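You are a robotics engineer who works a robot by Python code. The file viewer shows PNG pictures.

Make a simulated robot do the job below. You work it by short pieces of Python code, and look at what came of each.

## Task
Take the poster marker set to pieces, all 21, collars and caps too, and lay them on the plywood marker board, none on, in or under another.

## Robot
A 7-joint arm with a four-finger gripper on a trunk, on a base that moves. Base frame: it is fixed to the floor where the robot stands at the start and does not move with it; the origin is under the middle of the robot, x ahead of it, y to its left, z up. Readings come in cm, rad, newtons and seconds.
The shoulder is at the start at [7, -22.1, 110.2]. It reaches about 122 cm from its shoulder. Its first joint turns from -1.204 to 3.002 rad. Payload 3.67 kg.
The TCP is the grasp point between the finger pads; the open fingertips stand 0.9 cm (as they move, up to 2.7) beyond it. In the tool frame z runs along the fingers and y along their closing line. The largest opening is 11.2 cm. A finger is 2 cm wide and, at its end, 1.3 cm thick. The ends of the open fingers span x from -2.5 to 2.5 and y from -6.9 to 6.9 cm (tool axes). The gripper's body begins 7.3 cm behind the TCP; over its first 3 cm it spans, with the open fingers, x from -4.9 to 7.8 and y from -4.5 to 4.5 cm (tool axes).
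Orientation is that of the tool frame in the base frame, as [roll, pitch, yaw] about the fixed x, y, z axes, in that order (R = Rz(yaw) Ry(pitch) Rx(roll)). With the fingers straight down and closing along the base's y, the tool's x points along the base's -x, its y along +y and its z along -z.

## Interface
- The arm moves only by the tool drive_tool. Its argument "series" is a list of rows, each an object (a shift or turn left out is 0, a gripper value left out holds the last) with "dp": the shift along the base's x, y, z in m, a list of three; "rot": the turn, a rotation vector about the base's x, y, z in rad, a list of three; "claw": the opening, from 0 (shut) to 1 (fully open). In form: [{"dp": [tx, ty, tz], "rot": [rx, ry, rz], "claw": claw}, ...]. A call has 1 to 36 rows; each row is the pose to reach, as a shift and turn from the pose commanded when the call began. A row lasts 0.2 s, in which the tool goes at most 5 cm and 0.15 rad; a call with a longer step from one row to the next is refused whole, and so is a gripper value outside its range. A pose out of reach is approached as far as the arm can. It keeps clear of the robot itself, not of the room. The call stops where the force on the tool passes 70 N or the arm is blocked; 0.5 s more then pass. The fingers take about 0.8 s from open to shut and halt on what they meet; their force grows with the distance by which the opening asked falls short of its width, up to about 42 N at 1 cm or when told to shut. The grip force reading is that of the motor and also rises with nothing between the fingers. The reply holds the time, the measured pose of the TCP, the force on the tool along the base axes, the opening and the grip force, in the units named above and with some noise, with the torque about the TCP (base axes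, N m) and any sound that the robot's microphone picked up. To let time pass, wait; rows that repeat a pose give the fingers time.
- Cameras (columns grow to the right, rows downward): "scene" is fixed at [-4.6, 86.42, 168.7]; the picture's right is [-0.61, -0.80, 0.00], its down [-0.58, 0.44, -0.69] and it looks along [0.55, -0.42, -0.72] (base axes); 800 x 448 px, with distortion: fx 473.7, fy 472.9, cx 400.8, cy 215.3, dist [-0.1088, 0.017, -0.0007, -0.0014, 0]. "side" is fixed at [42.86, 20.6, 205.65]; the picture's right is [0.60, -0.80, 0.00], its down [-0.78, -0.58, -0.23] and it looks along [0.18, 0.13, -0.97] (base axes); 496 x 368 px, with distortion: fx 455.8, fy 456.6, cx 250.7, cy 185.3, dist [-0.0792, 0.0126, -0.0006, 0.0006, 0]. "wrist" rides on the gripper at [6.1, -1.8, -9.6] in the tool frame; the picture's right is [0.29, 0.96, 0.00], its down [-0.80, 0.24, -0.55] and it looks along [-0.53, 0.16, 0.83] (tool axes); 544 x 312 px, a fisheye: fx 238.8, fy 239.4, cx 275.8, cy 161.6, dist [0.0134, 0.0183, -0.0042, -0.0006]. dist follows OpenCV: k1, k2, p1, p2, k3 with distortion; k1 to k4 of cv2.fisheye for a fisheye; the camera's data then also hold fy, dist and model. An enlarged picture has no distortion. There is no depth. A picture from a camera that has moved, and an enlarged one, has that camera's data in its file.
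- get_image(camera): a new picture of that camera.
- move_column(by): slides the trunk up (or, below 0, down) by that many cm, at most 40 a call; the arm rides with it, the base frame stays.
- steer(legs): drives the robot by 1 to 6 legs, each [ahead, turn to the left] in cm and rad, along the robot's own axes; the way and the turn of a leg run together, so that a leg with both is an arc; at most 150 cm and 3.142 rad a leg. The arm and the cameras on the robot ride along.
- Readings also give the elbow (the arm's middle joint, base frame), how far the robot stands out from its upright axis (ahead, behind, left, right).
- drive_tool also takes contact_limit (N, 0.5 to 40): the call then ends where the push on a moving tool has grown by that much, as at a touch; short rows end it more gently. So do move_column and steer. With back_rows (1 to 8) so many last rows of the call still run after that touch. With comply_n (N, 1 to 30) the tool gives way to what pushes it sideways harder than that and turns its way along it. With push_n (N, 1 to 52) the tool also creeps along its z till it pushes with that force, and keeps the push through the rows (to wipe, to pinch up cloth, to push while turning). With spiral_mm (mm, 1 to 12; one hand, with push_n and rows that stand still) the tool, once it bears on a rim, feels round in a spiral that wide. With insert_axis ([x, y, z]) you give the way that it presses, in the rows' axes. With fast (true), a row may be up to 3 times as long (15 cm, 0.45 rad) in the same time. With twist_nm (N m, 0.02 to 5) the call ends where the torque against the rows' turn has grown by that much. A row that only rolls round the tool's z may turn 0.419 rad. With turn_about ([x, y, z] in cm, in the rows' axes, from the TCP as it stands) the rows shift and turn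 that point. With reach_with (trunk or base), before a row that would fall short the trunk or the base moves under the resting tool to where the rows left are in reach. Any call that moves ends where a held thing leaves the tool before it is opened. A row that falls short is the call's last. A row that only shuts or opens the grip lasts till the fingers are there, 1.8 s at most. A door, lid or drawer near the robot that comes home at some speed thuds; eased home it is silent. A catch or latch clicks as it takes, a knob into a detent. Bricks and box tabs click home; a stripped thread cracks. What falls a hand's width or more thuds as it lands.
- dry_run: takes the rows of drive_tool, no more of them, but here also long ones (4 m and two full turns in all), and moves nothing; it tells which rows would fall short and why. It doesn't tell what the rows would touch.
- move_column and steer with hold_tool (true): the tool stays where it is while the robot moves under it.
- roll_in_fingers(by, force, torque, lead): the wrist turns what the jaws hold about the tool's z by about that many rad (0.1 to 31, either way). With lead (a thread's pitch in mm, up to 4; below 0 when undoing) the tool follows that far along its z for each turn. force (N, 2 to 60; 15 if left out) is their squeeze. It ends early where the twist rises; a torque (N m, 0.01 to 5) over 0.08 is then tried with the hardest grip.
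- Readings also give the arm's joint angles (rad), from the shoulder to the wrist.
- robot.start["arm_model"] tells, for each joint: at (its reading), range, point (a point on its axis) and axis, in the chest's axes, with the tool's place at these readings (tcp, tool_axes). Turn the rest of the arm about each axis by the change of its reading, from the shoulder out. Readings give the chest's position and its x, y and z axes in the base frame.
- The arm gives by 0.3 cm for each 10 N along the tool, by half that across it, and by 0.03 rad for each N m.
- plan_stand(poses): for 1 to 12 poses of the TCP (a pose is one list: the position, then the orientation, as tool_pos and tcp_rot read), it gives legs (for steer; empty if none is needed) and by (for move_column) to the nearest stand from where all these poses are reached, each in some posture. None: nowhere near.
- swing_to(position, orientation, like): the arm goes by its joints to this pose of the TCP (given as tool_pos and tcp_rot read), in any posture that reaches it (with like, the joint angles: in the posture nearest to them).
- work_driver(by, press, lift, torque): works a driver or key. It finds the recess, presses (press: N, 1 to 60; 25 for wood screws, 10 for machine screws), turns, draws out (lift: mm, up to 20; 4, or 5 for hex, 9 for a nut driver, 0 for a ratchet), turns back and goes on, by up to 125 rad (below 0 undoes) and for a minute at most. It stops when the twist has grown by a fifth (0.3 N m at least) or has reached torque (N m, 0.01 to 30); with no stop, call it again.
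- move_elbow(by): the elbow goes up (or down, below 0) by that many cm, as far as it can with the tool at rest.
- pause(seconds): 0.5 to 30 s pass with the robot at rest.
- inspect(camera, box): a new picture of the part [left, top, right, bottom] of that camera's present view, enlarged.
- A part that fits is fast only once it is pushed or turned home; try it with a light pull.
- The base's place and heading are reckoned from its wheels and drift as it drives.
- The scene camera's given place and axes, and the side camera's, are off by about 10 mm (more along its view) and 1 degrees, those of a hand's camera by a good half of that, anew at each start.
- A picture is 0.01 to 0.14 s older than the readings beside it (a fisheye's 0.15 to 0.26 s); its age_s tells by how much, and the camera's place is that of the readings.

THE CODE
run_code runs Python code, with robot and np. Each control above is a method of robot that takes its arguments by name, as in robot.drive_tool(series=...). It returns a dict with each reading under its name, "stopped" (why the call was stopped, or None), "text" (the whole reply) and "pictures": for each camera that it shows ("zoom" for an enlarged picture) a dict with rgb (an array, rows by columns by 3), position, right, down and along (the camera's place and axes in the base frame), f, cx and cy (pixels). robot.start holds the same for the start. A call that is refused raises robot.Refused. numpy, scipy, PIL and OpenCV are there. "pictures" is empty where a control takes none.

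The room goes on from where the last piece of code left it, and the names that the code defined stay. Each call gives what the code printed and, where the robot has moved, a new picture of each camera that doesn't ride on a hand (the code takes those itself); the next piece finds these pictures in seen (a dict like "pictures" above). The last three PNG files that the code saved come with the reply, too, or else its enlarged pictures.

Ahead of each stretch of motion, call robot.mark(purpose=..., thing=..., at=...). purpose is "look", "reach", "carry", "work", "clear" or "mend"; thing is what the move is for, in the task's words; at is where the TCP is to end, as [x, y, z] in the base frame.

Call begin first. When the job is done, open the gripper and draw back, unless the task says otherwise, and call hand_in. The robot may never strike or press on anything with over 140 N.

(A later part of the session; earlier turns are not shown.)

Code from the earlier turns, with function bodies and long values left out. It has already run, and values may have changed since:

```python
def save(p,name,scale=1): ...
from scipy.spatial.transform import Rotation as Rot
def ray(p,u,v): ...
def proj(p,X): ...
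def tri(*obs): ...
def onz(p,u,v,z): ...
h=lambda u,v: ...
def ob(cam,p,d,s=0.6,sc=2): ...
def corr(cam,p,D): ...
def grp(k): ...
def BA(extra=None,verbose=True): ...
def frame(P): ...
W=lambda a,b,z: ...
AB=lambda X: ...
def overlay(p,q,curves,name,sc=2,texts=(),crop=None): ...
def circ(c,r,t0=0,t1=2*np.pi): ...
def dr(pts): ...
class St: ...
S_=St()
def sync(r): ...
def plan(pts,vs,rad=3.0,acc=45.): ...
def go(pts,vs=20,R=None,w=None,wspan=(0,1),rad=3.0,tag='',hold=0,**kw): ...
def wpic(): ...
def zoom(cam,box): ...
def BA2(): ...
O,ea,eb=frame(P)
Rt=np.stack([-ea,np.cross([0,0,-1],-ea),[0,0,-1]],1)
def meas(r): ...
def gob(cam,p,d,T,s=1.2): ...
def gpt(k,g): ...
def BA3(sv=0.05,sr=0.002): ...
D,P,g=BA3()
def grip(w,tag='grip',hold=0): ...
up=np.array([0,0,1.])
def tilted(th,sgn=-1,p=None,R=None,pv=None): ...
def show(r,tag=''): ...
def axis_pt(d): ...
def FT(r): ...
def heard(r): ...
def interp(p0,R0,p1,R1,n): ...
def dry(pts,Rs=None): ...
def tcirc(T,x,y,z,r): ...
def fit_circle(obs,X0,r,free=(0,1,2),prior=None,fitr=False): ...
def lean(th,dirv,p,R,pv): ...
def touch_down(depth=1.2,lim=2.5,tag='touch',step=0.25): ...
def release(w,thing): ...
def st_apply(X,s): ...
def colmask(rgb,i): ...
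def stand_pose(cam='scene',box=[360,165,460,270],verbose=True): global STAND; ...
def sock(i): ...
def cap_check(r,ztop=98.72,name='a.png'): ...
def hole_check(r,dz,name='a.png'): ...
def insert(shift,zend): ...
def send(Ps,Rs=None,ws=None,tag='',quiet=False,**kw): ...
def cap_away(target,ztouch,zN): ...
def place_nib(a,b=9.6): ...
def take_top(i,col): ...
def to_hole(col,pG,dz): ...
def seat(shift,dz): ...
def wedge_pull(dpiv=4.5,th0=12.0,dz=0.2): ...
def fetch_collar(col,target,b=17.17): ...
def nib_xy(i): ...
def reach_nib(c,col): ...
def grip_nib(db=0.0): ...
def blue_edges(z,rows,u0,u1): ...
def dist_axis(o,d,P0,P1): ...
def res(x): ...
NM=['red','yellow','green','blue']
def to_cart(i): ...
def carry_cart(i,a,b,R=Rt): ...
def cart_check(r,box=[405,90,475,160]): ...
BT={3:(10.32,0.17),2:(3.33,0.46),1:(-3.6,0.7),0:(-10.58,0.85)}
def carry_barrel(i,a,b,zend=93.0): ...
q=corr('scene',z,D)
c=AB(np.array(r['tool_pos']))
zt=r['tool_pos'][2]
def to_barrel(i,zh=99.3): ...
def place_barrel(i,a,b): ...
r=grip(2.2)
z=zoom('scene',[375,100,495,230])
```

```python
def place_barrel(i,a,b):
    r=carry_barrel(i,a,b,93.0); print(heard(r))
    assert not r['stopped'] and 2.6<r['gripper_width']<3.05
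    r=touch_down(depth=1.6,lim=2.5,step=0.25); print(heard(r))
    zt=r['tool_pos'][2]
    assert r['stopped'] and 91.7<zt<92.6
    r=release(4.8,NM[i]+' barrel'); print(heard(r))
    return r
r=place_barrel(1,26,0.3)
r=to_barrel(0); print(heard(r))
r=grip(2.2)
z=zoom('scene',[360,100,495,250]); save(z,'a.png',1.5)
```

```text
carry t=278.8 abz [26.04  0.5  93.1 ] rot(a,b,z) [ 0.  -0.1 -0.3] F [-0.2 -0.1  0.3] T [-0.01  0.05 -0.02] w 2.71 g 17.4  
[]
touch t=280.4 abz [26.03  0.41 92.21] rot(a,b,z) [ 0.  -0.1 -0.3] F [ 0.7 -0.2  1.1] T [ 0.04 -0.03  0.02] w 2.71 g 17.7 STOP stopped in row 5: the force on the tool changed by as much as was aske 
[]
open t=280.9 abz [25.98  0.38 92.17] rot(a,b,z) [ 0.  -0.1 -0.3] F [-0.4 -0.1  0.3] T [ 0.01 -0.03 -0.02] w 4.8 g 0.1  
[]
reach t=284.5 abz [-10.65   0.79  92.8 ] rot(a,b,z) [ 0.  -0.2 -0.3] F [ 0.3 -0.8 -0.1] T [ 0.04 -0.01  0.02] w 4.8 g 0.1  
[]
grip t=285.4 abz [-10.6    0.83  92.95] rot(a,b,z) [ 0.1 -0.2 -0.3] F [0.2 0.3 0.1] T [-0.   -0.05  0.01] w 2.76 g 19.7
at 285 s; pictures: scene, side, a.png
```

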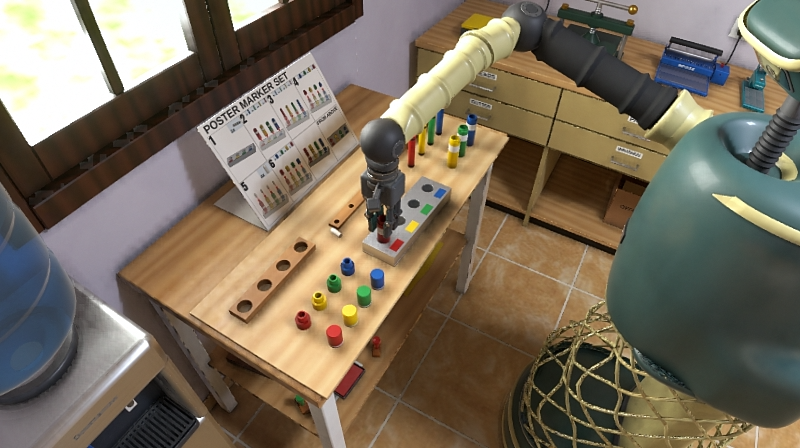

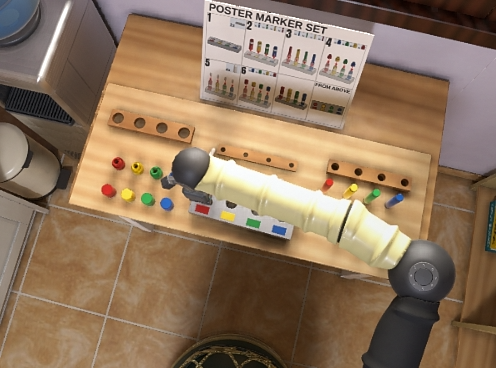

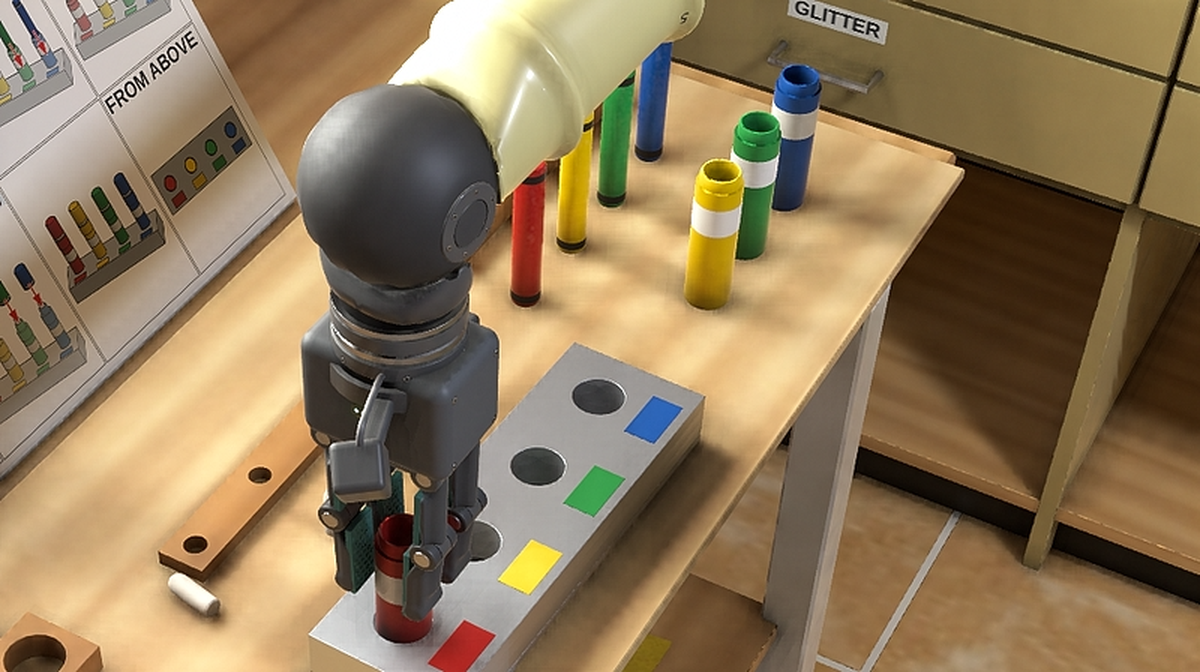

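```python
r=place_barrel(0,20,0.3)
z=zoom('scene',[320,170,420,270]); save(z,'a.png',1.5)
z=zoom('side',[190,135,240,175]); save(z,'b.png',2)
z=zoom('scene',[322,218,352,244]); save(z,'c.png',1.5)
```

```text
carry t=288.9 abz [19.97  0.17 93.12] rot(a,b,z) [ 0.  -0.2 -0.3] F [0.1 0.6 0. ] T [ 0.02 -0.04  0.  ] w 2.76 g 19.0  
[]
touch t=290.3 abz [19.98  0.25 92.26] rot(a,b,z) [ 0.  -0.2 -0.3] F [-0.2  0.7  0.3] T [-0.02 -0.01 -0.03] w 2.76 g 19.5 STOP stopped in row 5: the force on the tool changed by as much as was aske 
[]
open t=290.9 abz [20.02  0.27 92.23] rot(a,b,z) [ 0.  -0.2 -0.3] F [-0.2 -0.2  0.4] T [-0.03 -0.01  0.01] w 4.8 g 0.1  
[]
at 291 s; pictures: scene, side, a.png, b.png, c.png
```

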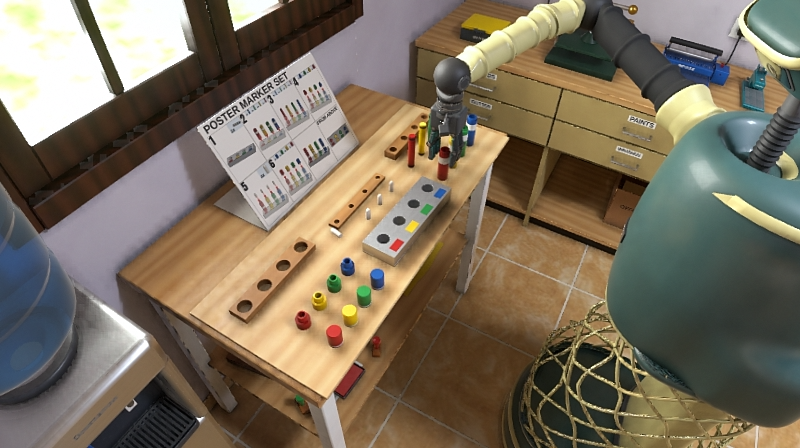

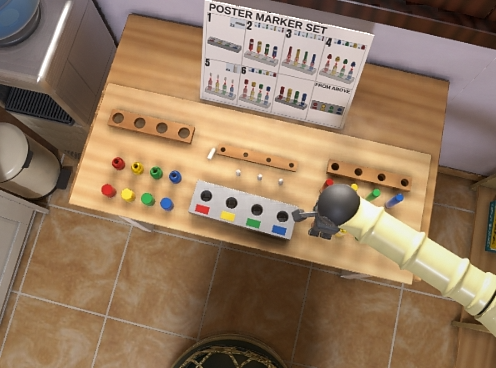

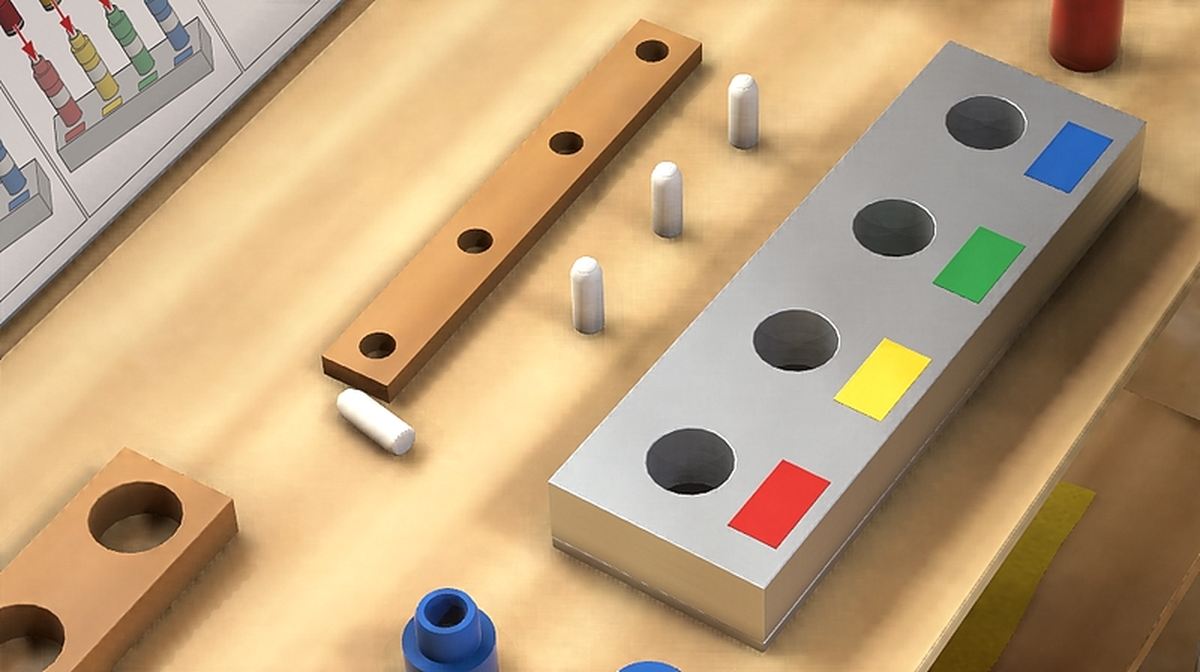

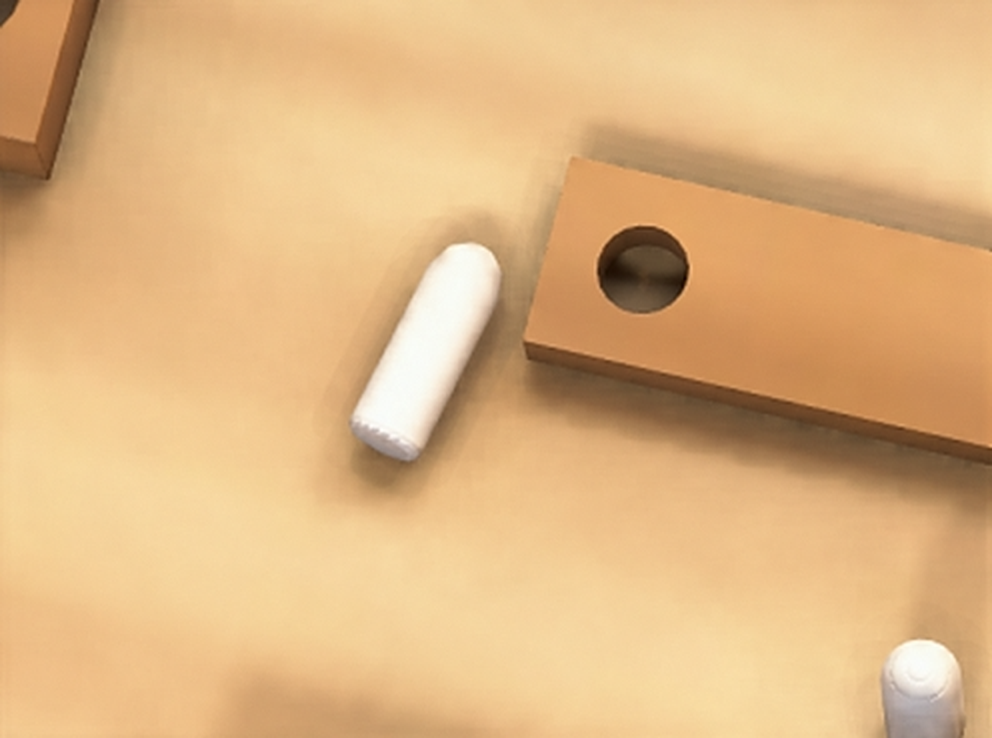

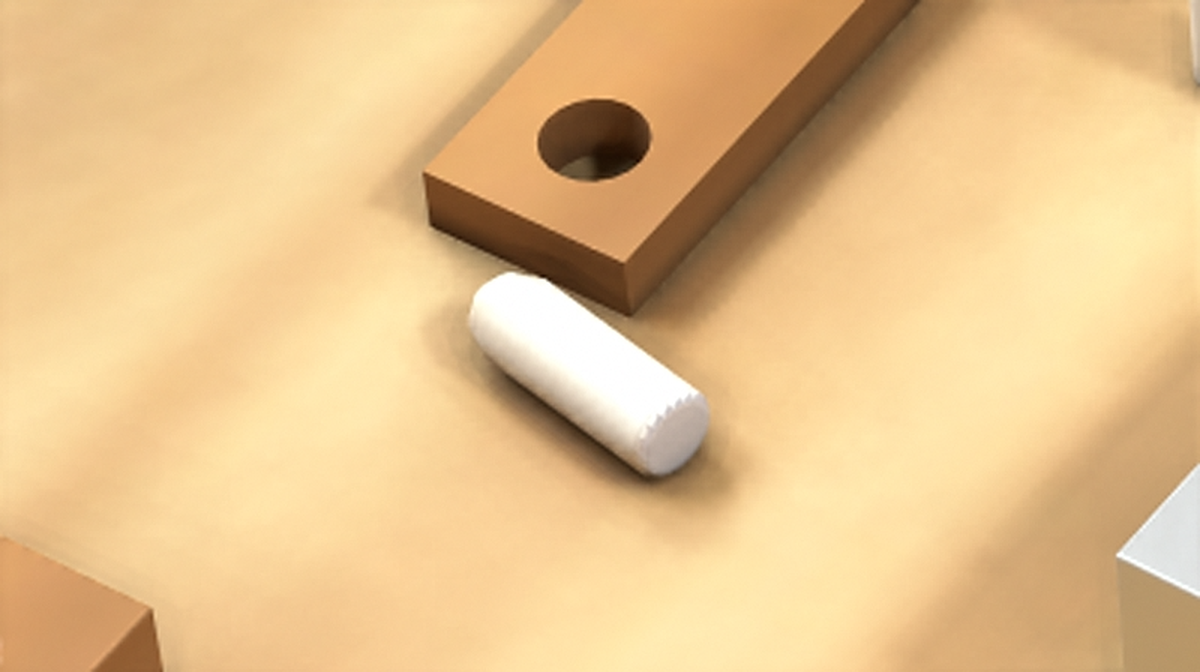

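```python
zs=zoom('side',[190,135,240,175]); qs=corr('side',zs,D)
zc=zoom('scene',[322,218,352,244]); qc=corr('scene',zc,D)
zn=83.18
for nm,(u,v),zz in [('flat',(385,440),zn),('tip',(476,248),zn),('rack corner top',(525,345),83.7),('rack corner foot',(528,358),82.6),('rack back corner',(572,158),83.7)]:
    print(nm,AB(onz(qs,u/2,v/2,zz)))
for nm,(u,v),zz in [('flat',(674,436),zn),('tip',(492,296),zn),('rack corner top',(626,263),83.7),('rack corner foot',(632,316),82.6)]:
    print('scene',nm,AB(onz(qc,u/1.5,v/1.5,zz)))
z=zoom('scene',[320,170,420,270]); q=corr('scene',z,D)
print('stand corners',[AB(onz(q,u/1.5,v/1.5,86.25)).round(2) for u,v in [(549,484),(950,40),(1146,122),(765,590)]])
print('nib1',AB(onz(q,588/1.5,265/1.5,86.0)))
```

```text
flat [-12.86  11.91  83.18]
tip [-12.27  15.16  83.18]
rack corner top [-11.1  13.7  83.7]
rack corner foot [-11.16  13.82  82.6 ]
rack back corner [-11.13  16.72  83.7 ]
scene flat [-12.8   11.94  83.18]
scene tip [-12.05  15.15  83.18]
scene rack corner top [-11.15  13.75  83.7 ]
scene rack corner foot [-11.05  13.85  82.6 ]
stand corners [array([-13.96,   4.67,  86.25]), array([13.95,  3.74, 86.25]), array([13.56, -5.16, 86.25]), array([-14.24,  -4.23,  86.25])]
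nib1 [-3.98  9.48 86.  ]
at 291 s; pictures: 466_zoom.png, 467_zoom.png, 468_zoom.png
```

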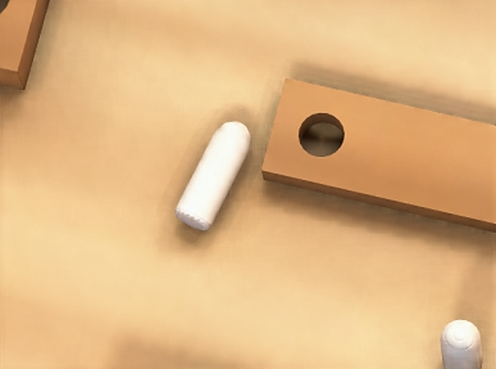

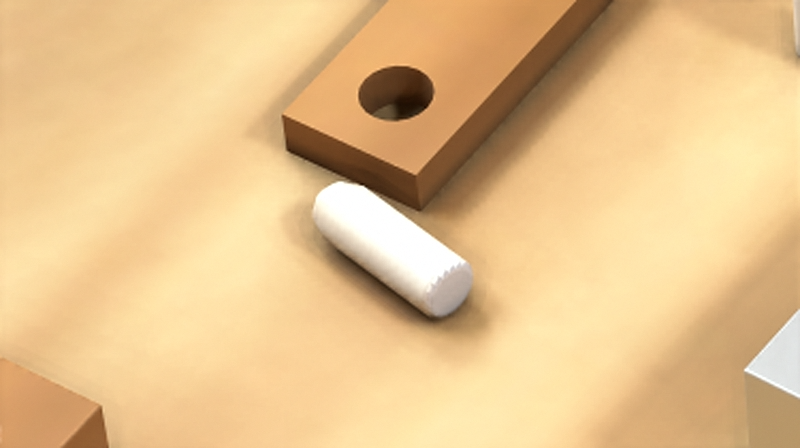

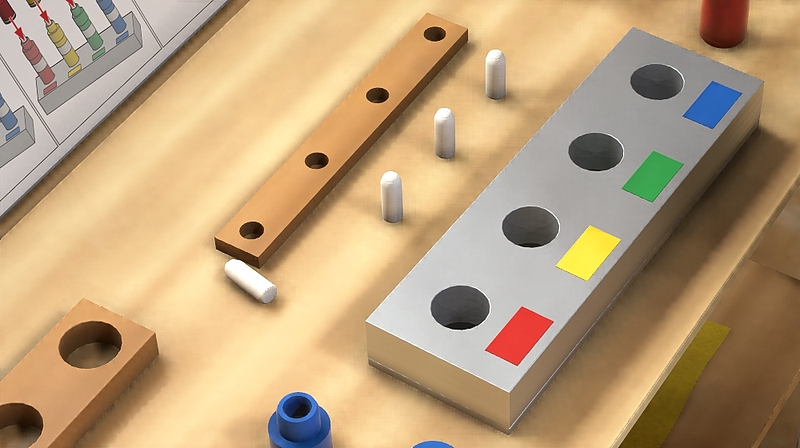

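```python
th=np.radians(11.5); ns=np.array([np.sin(th),np.cos(th)]); nf=np.array([-12.83,11.92])
gp=nf+ns*(-0.85)
Rn=Rot.from_rotvec(up*np.radians(78.5)).as_matrix()@Rt
print(gp,[Rn[:,0]@ea,Rn[:,0]@eb])
print(dry([W(20,0.3,100),W(gp[0],gp[1],95),W(gp[0],gp[1],85.3)],[Rt,Rn,Rn]))
c=AB(S_.pos)
robot.mark(purpose='mend',thing='fallen nib of the red marker',at=[float(x) for x in W(gp[0],gp[1],85.5)])
Ps,fr=plan([S_.pos,W(c[0],c[1],99.8),W(4,5.5,99.5),W(gp[0],gp[1],94),W(gp[0],gp[1],87.6)],[14,22,20,10],[2.2,6,3.5])
u=np.clip((fr-0.15)/(0.85-0.15),0,1); u=0.5*u+0.5*(3*u**2-2*u**3)
Rs=[Rot.from_rotvec(up*np.radians(78.5)*x).as_matrix()@Rt for x in u]
ws=[None if f<0.3 else 4.8+(2.6-4.8)*min(1,(f-0.3)/0.4) for f in fr]
print(len(Ps),np.abs(np.diff(np.r_[0,u])).max()*np.radians(78.5))
```

```text
[-13.    11.09] [np.float64(-0.1993679344171971), np.float64(-0.9799247046208294)]
every row is in reach
16 0.21485970393847467
at 291 s; pictures: scene, side
```

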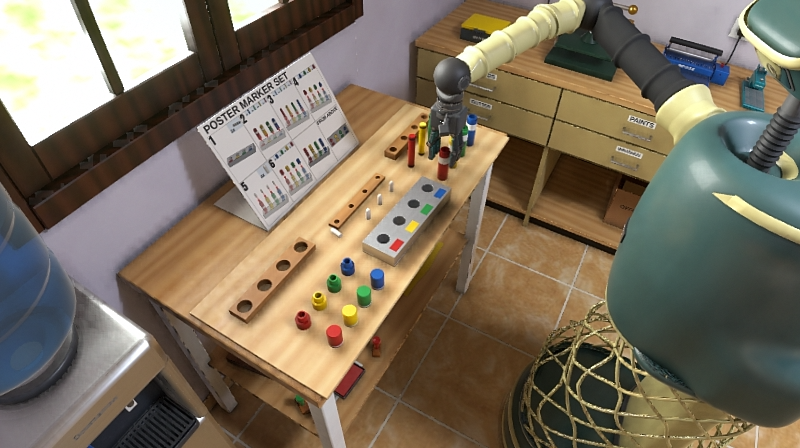

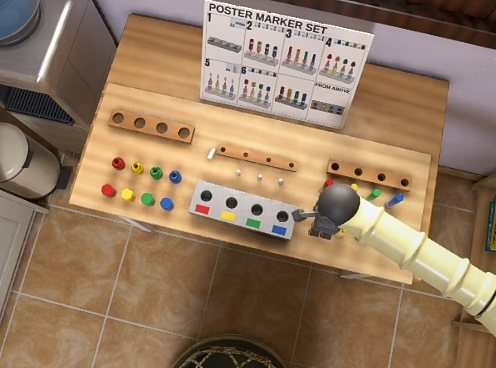

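```python
Ps,fr=plan([S_.pos,W(c[0],c[1],99.8),W(4,5.5,99.5),W(gp[0],gp[1],94),W(gp[0],gp[1],87.6)],[14,20,18,9],[2.2,6,3.5])
N=len(Ps); k0=int(np.argmax(Ps[:,2]>97.0)); k1=N-3
u=np.clip((np.arange(N)-k0)/(k1-k0),0,1)
Rs=[Rot.from_rotvec(up*np.radians(78.5)*x).as_matrix()@Rt for x in u]
ws=[None if f<0.3 else 4.8+(2.6-4.8)*min(1,(f-0.3)/0.4) for f in fr]
st=np.abs(np.diff(np.r_[0,u])).max()*np.radians(78.5); print(N,k0,k1,st); assert st<0.149
robot.mark(purpose='mend',thing='fallen nib of the red marker',at=[float(x) for x in W(gp[0],gp[1],85.5)])
r=send(list(Ps),Rs,ws,'to nib'); print(heard(r), r['elbow'])
def pads(X,R,w,z):
    out=[]
    for x0,x1 in [(-2.5,-0.5),(0.5,2.5)]:
        for sg in (1,-1):
            P=[X+R[:,0]*x+R[:,1]*sg*y for x,y in [(x0,w/2),(x1,w/2),(x1,w/2+1.3),(x0,w/2+1.3),(x0,w/2)]]
            P=np.array(P); P[:,2]=z; out.append(P)
    return out
X,Rm=meas(r)
z=zoom('scene',[315,200,365,250]); q=corr('scene',z,D)
overlay(z,q,[(P,'red') for P in pads(X,Rm,2.6,82.6)]+[(P,'white') for P in pads(X,Rm,2.6,X[2]-2.75)],'a.png',2)
z=zoom('wrist',[200,40,360,200]); q=corr('wrist',z,D)
overlay(z,q,[(P,'red') for P in pads(X,Rm,2.6,83.18)]+[(P,'white') for P in pads(X,Rm,2.6,X[2]-2.75)],'c.png',2)
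```

```text
17 2 14 0.11417362190129578
to nib t=295.1 abz [-13.02  11.17  87.66] rot(a,b,z) [-0.  -0.1 78.4] F [ 0.7 -0.5  0.5] T [0.01 0.01 0.02] w 2.59 g 0.0  
[] [62.52, 3.43, 116.02]
at 295 s; pictures: scene, side, a.png, c.png
```

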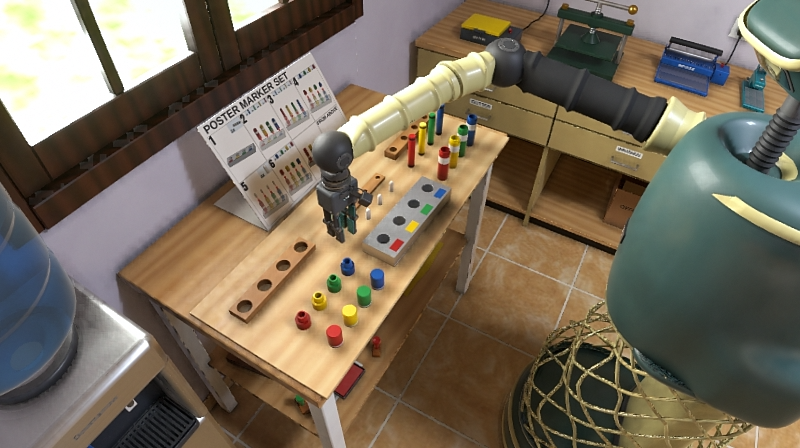

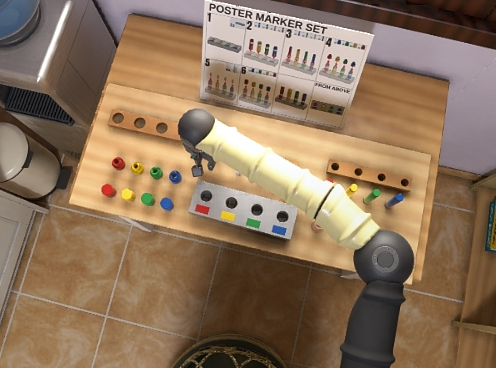

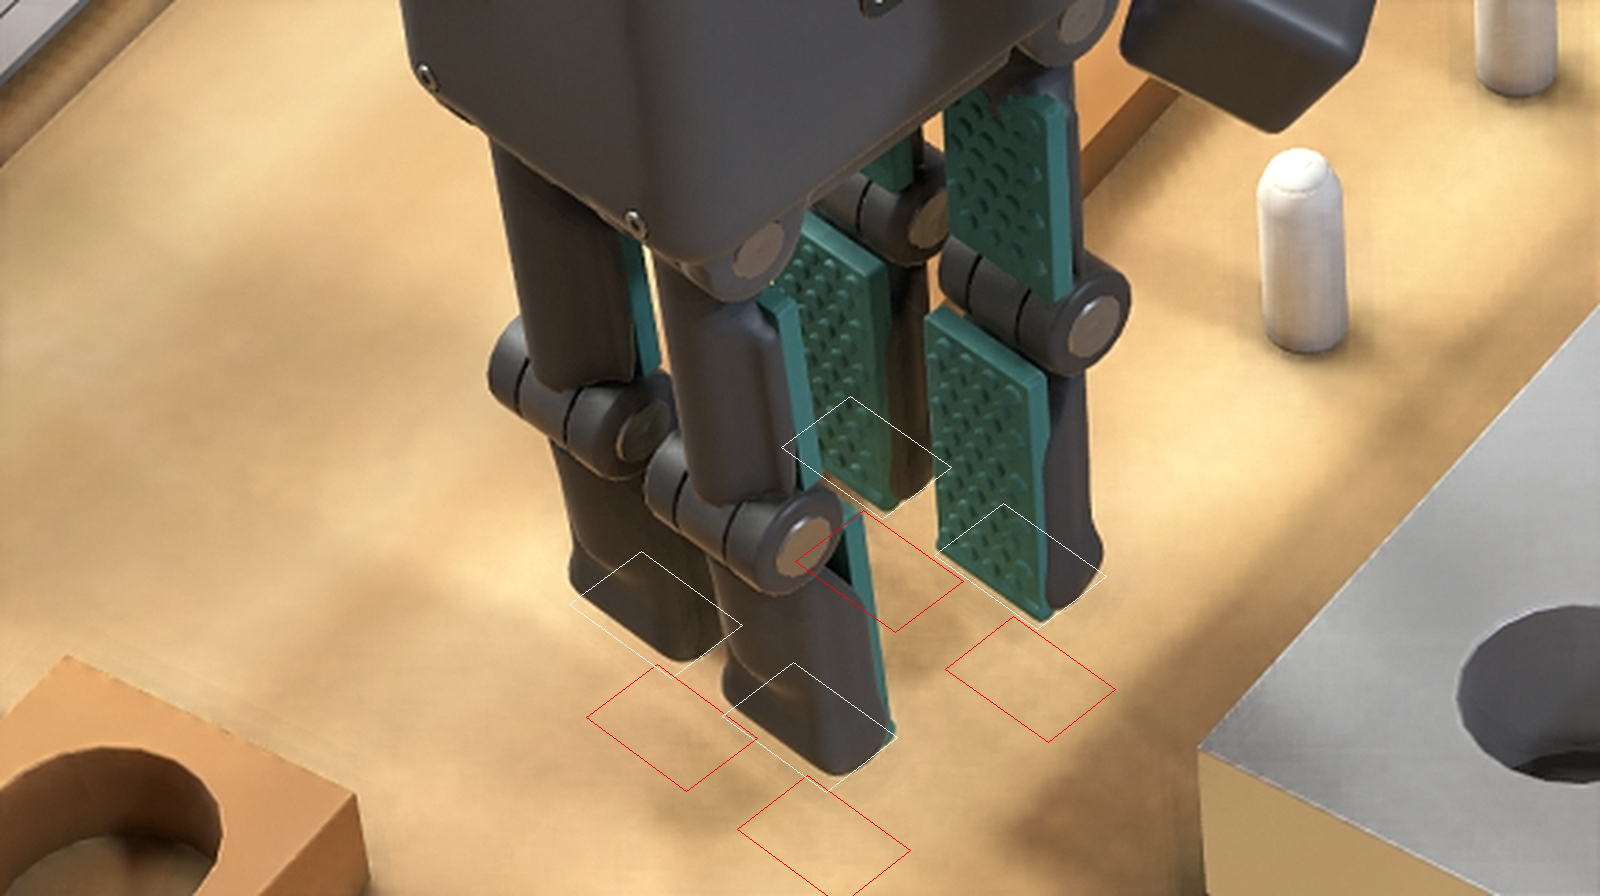

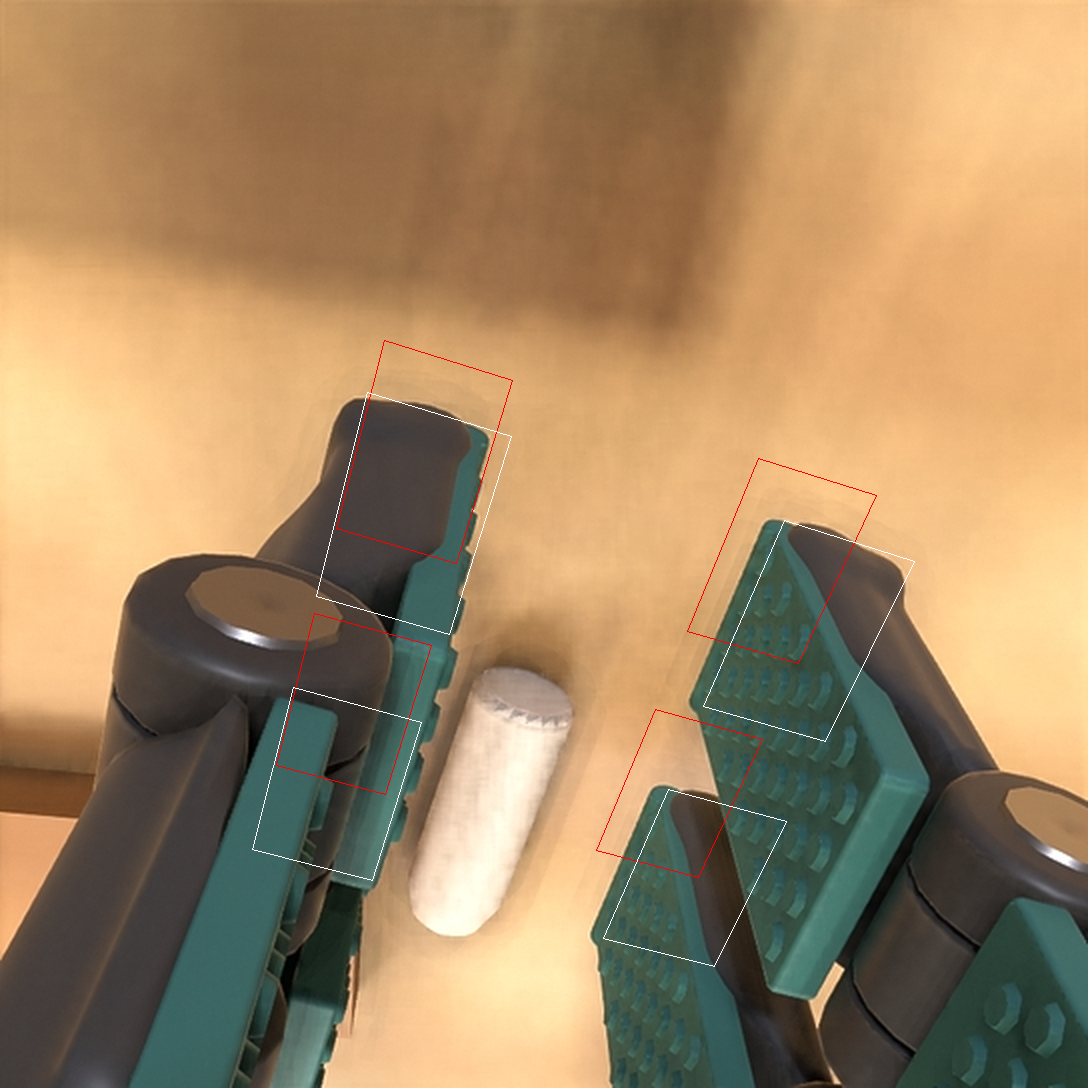

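```python
P0=S_.pos.copy()
zs_=[86.9,86.3,85.95,85.7,85.5,85.3,85.1,84.9]
Ps=[np.array([P0[0],P0[1],zz]) for zz in zs_]
r=send(Ps,[S_.R]*len(Ps),tag='down',contact_limit=2.5); print(heard(r), AB(S_.pos))
assert r['stopped'] and r['tool_pos'][2]<85.7
r=send([S_.pos+up*0.12]*2,None,[None,0.55],'grip')
r2=r
z=zoom('wrist',[200,60,360,220]); save(z,'c.png',2)
z=zoom('scene',[315,200,365,250]); save(z,'a.png',1.5)
```

```text
down t=297.1 abz [-12.9   11.1   85.59] rot(a,b,z) [-0.1 -0.  78.4] F [-0.8 -0.2  1.4] T [0.01 0.02 0.03] w 2.59 g 0.1 STOP stopped in row 7: the force on the tool changed by as much as was aske 
[] [-13.    11.09  85.59]
grip t=297.9 abz [-13.    11.09  85.74] rot(a,b,z) [-0.1 -0.  78.4] F [ 0.1  0.5 -0.8] T [ 0.03  0.02 -0.01] w 1.22 g 21.4
at 298 s; pictures: scene, side, c.png, a.png
```

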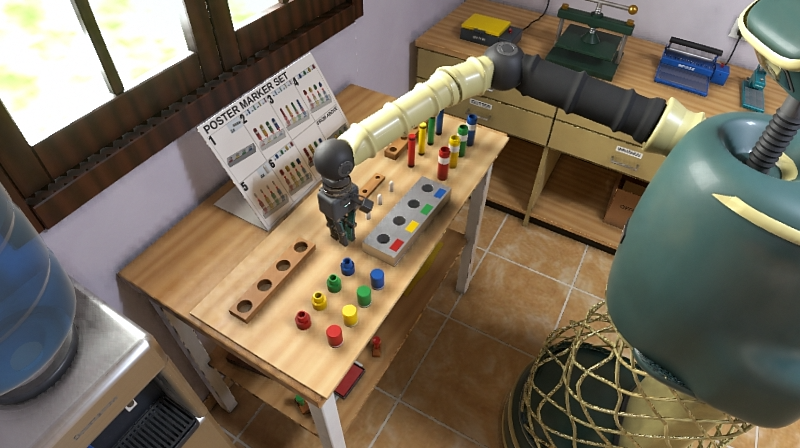

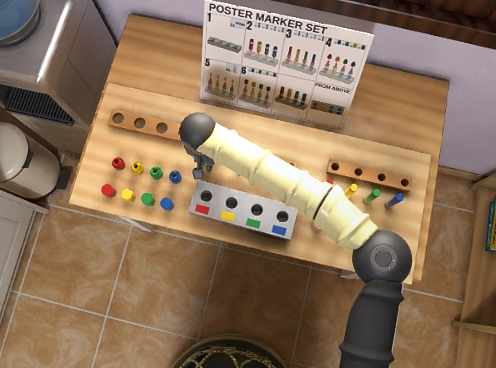

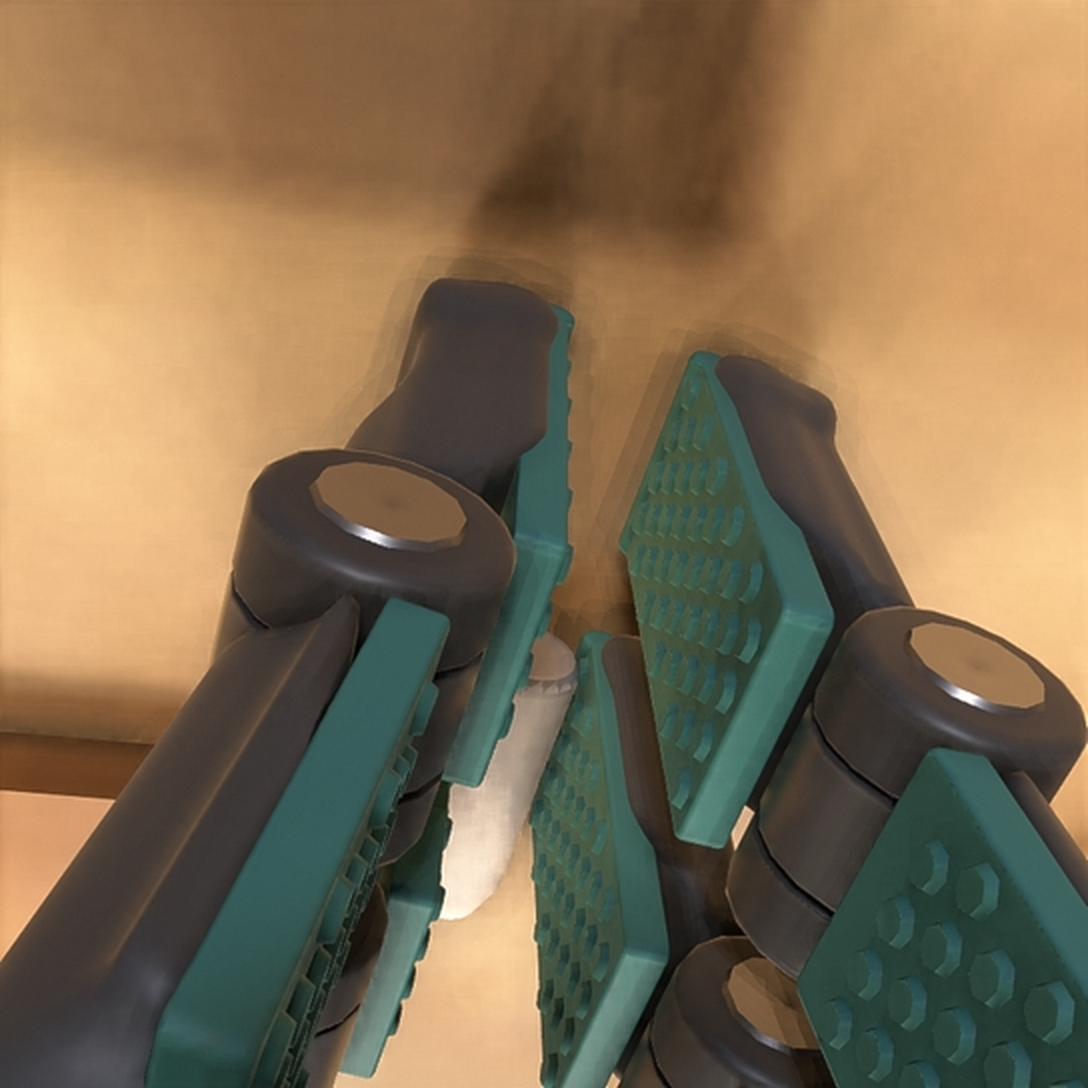

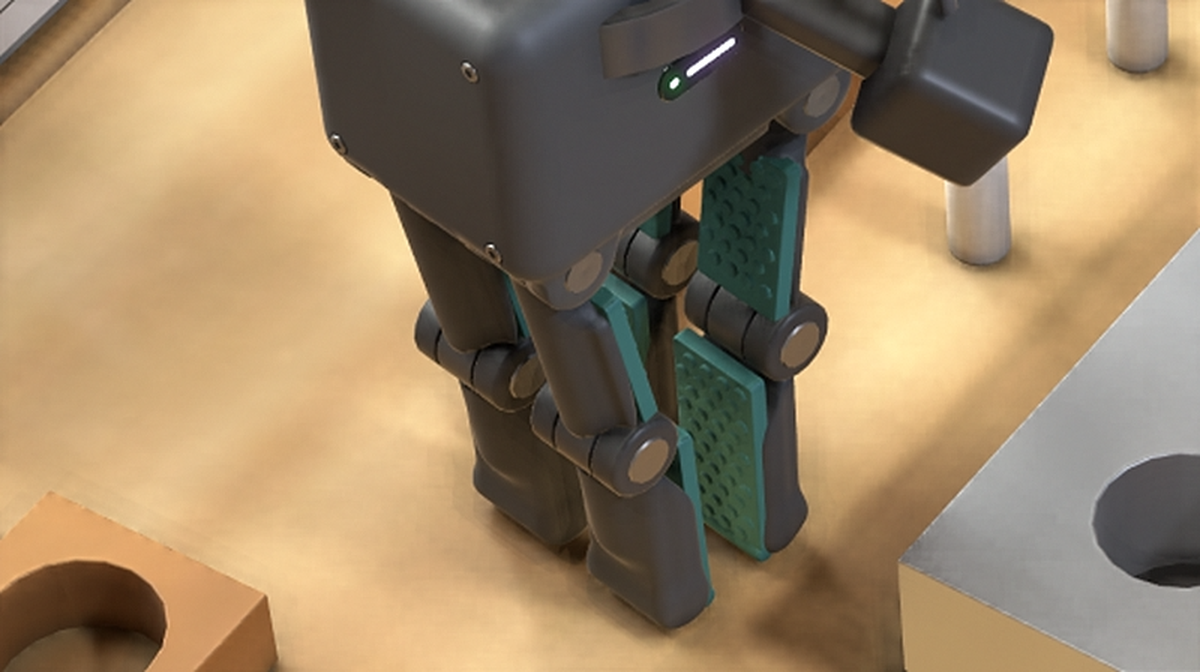

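```python
c=AB(S_.pos); Rq=Rot.from_rotvec(up*np.radians(90)).as_matrix()@Rt
robot.mark(purpose='mend',thing='fallen nib of the red marker',at=[float(x) for x in W(-10.1,8.4,85.7)])
r=go([W(c[0],c[1],88.3),W(-10.1,8.4,88.3),W(-10.1,8.4,86.3)],[7,9,6],R=Rq,rad=[1.0,1.2],tag='carry'); print(heard(r))
assert not r['stopped'] and r['gripper_width']>1.0
r=touch_down(depth=1.2,lim=2.0,step=0.2); print(heard(r))
assert r['stopped'] and r['tool_pos'][2]<85.95
r=release(2.4,'fallen nib of the red marker'); print(heard(r))
z=zoom('wrist',[200,60,360,220]); save(z,'c.png',1.5)
```

```text
carry t=299.6 abz [-10.15   8.48  86.23] rot(a,b,z) [-0.4  0.2 89.9] F [-0.5  0.1  0.3] T [ 0.01 -0.01 -0.02] w 1.22 g 20.6  
[]
touch t=301.0 abz [-9.99  8.52 85.76] rot(a,b,z) [ 0.2 -0.3 90.1] F [-0.1 -0.9  1.3] T [0.02 0.01 0.01] w 1.22 g 21.5 STOP stopped in row 5: the force on the tool changed by as much as was aske 
[]
open t=301.6 abz [-10.15   8.49  85.6 ] rot(a,b,z) [ 0.2 -0.3 90.1] F [ 0.4 -0.2  0.4] T [-0.01 -0.01  0.03] w 2.36 g 0.1  
[]
at 302 s; pictures: scene, side, c.png
```

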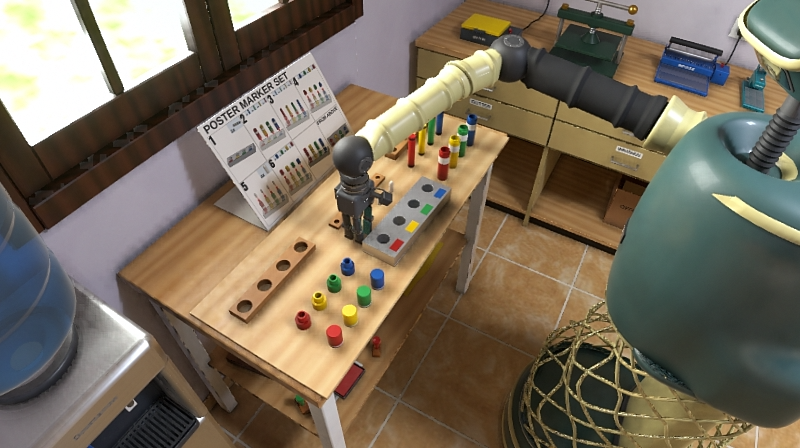

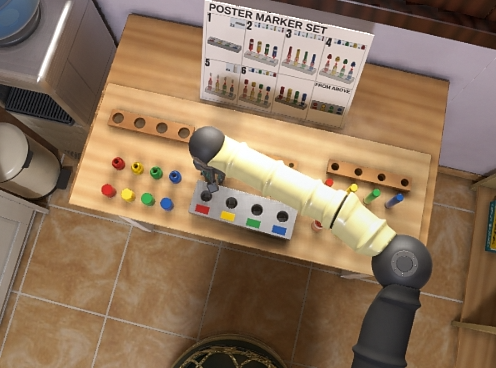

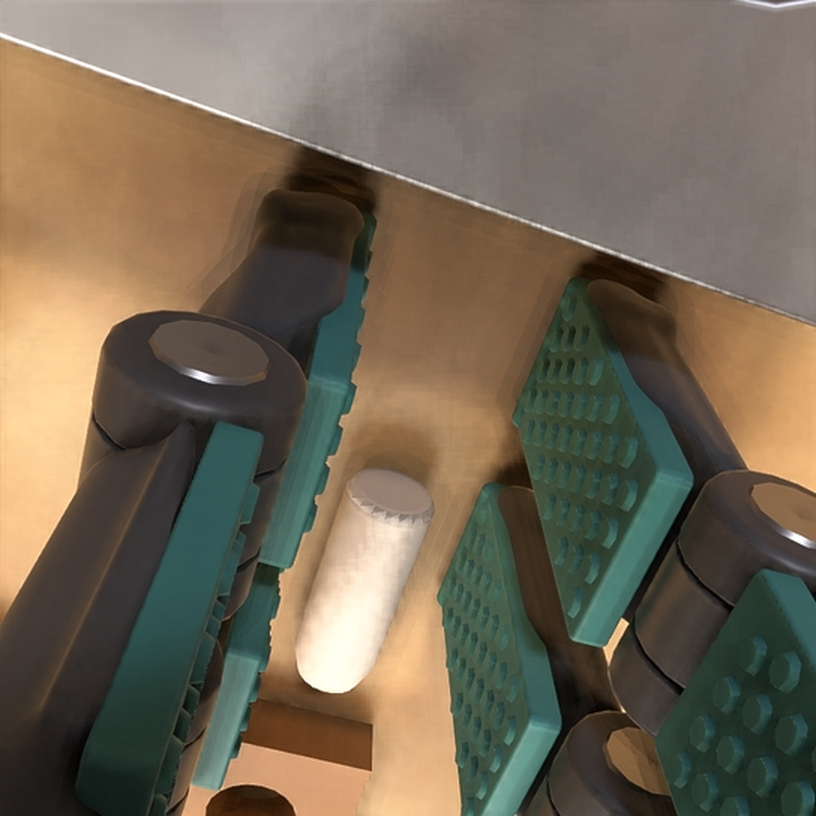

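```python
c=AB(S_.pos); E_=W(-8,-13,108)
print(dry([W(c[0],c[1],100),E_],[Rq,Rq]))
robot.mark(purpose='clear',thing='poster marker set',at=[float(x) for x in E_])
r=go([W(c[0],c[1],89),W(c[0],c[1],102),E_],[8,18,20],R=Rq,rad=[0.5,6],w=11.2,wspan=(0.35,0.9),tag='back'); print(heard(r),r['elbow'])
z=zoom('scene',[270,210,400,360]); save(z,'a.png',1.5)
z=zoom('scene',[340,90,500,260]); save(z,'b.png',1.5)
z=zoom('side',[60,90,440,290]); save(z,'c.png',3)
```

```text
every row is in reach
back t=305.3 abz [ -8.07 -12.8  107.96] rot(a,b,z) [-0.4 -0.2 89.9] F [-0.5 -0.6  0.8] T [-0.04 -0.01  0.  ] w 11.2 g 0.0  
[] [62.5, -7.02, 129.9]
at 305 s; pictures: scene, side, a.png, b.png, c.png
```

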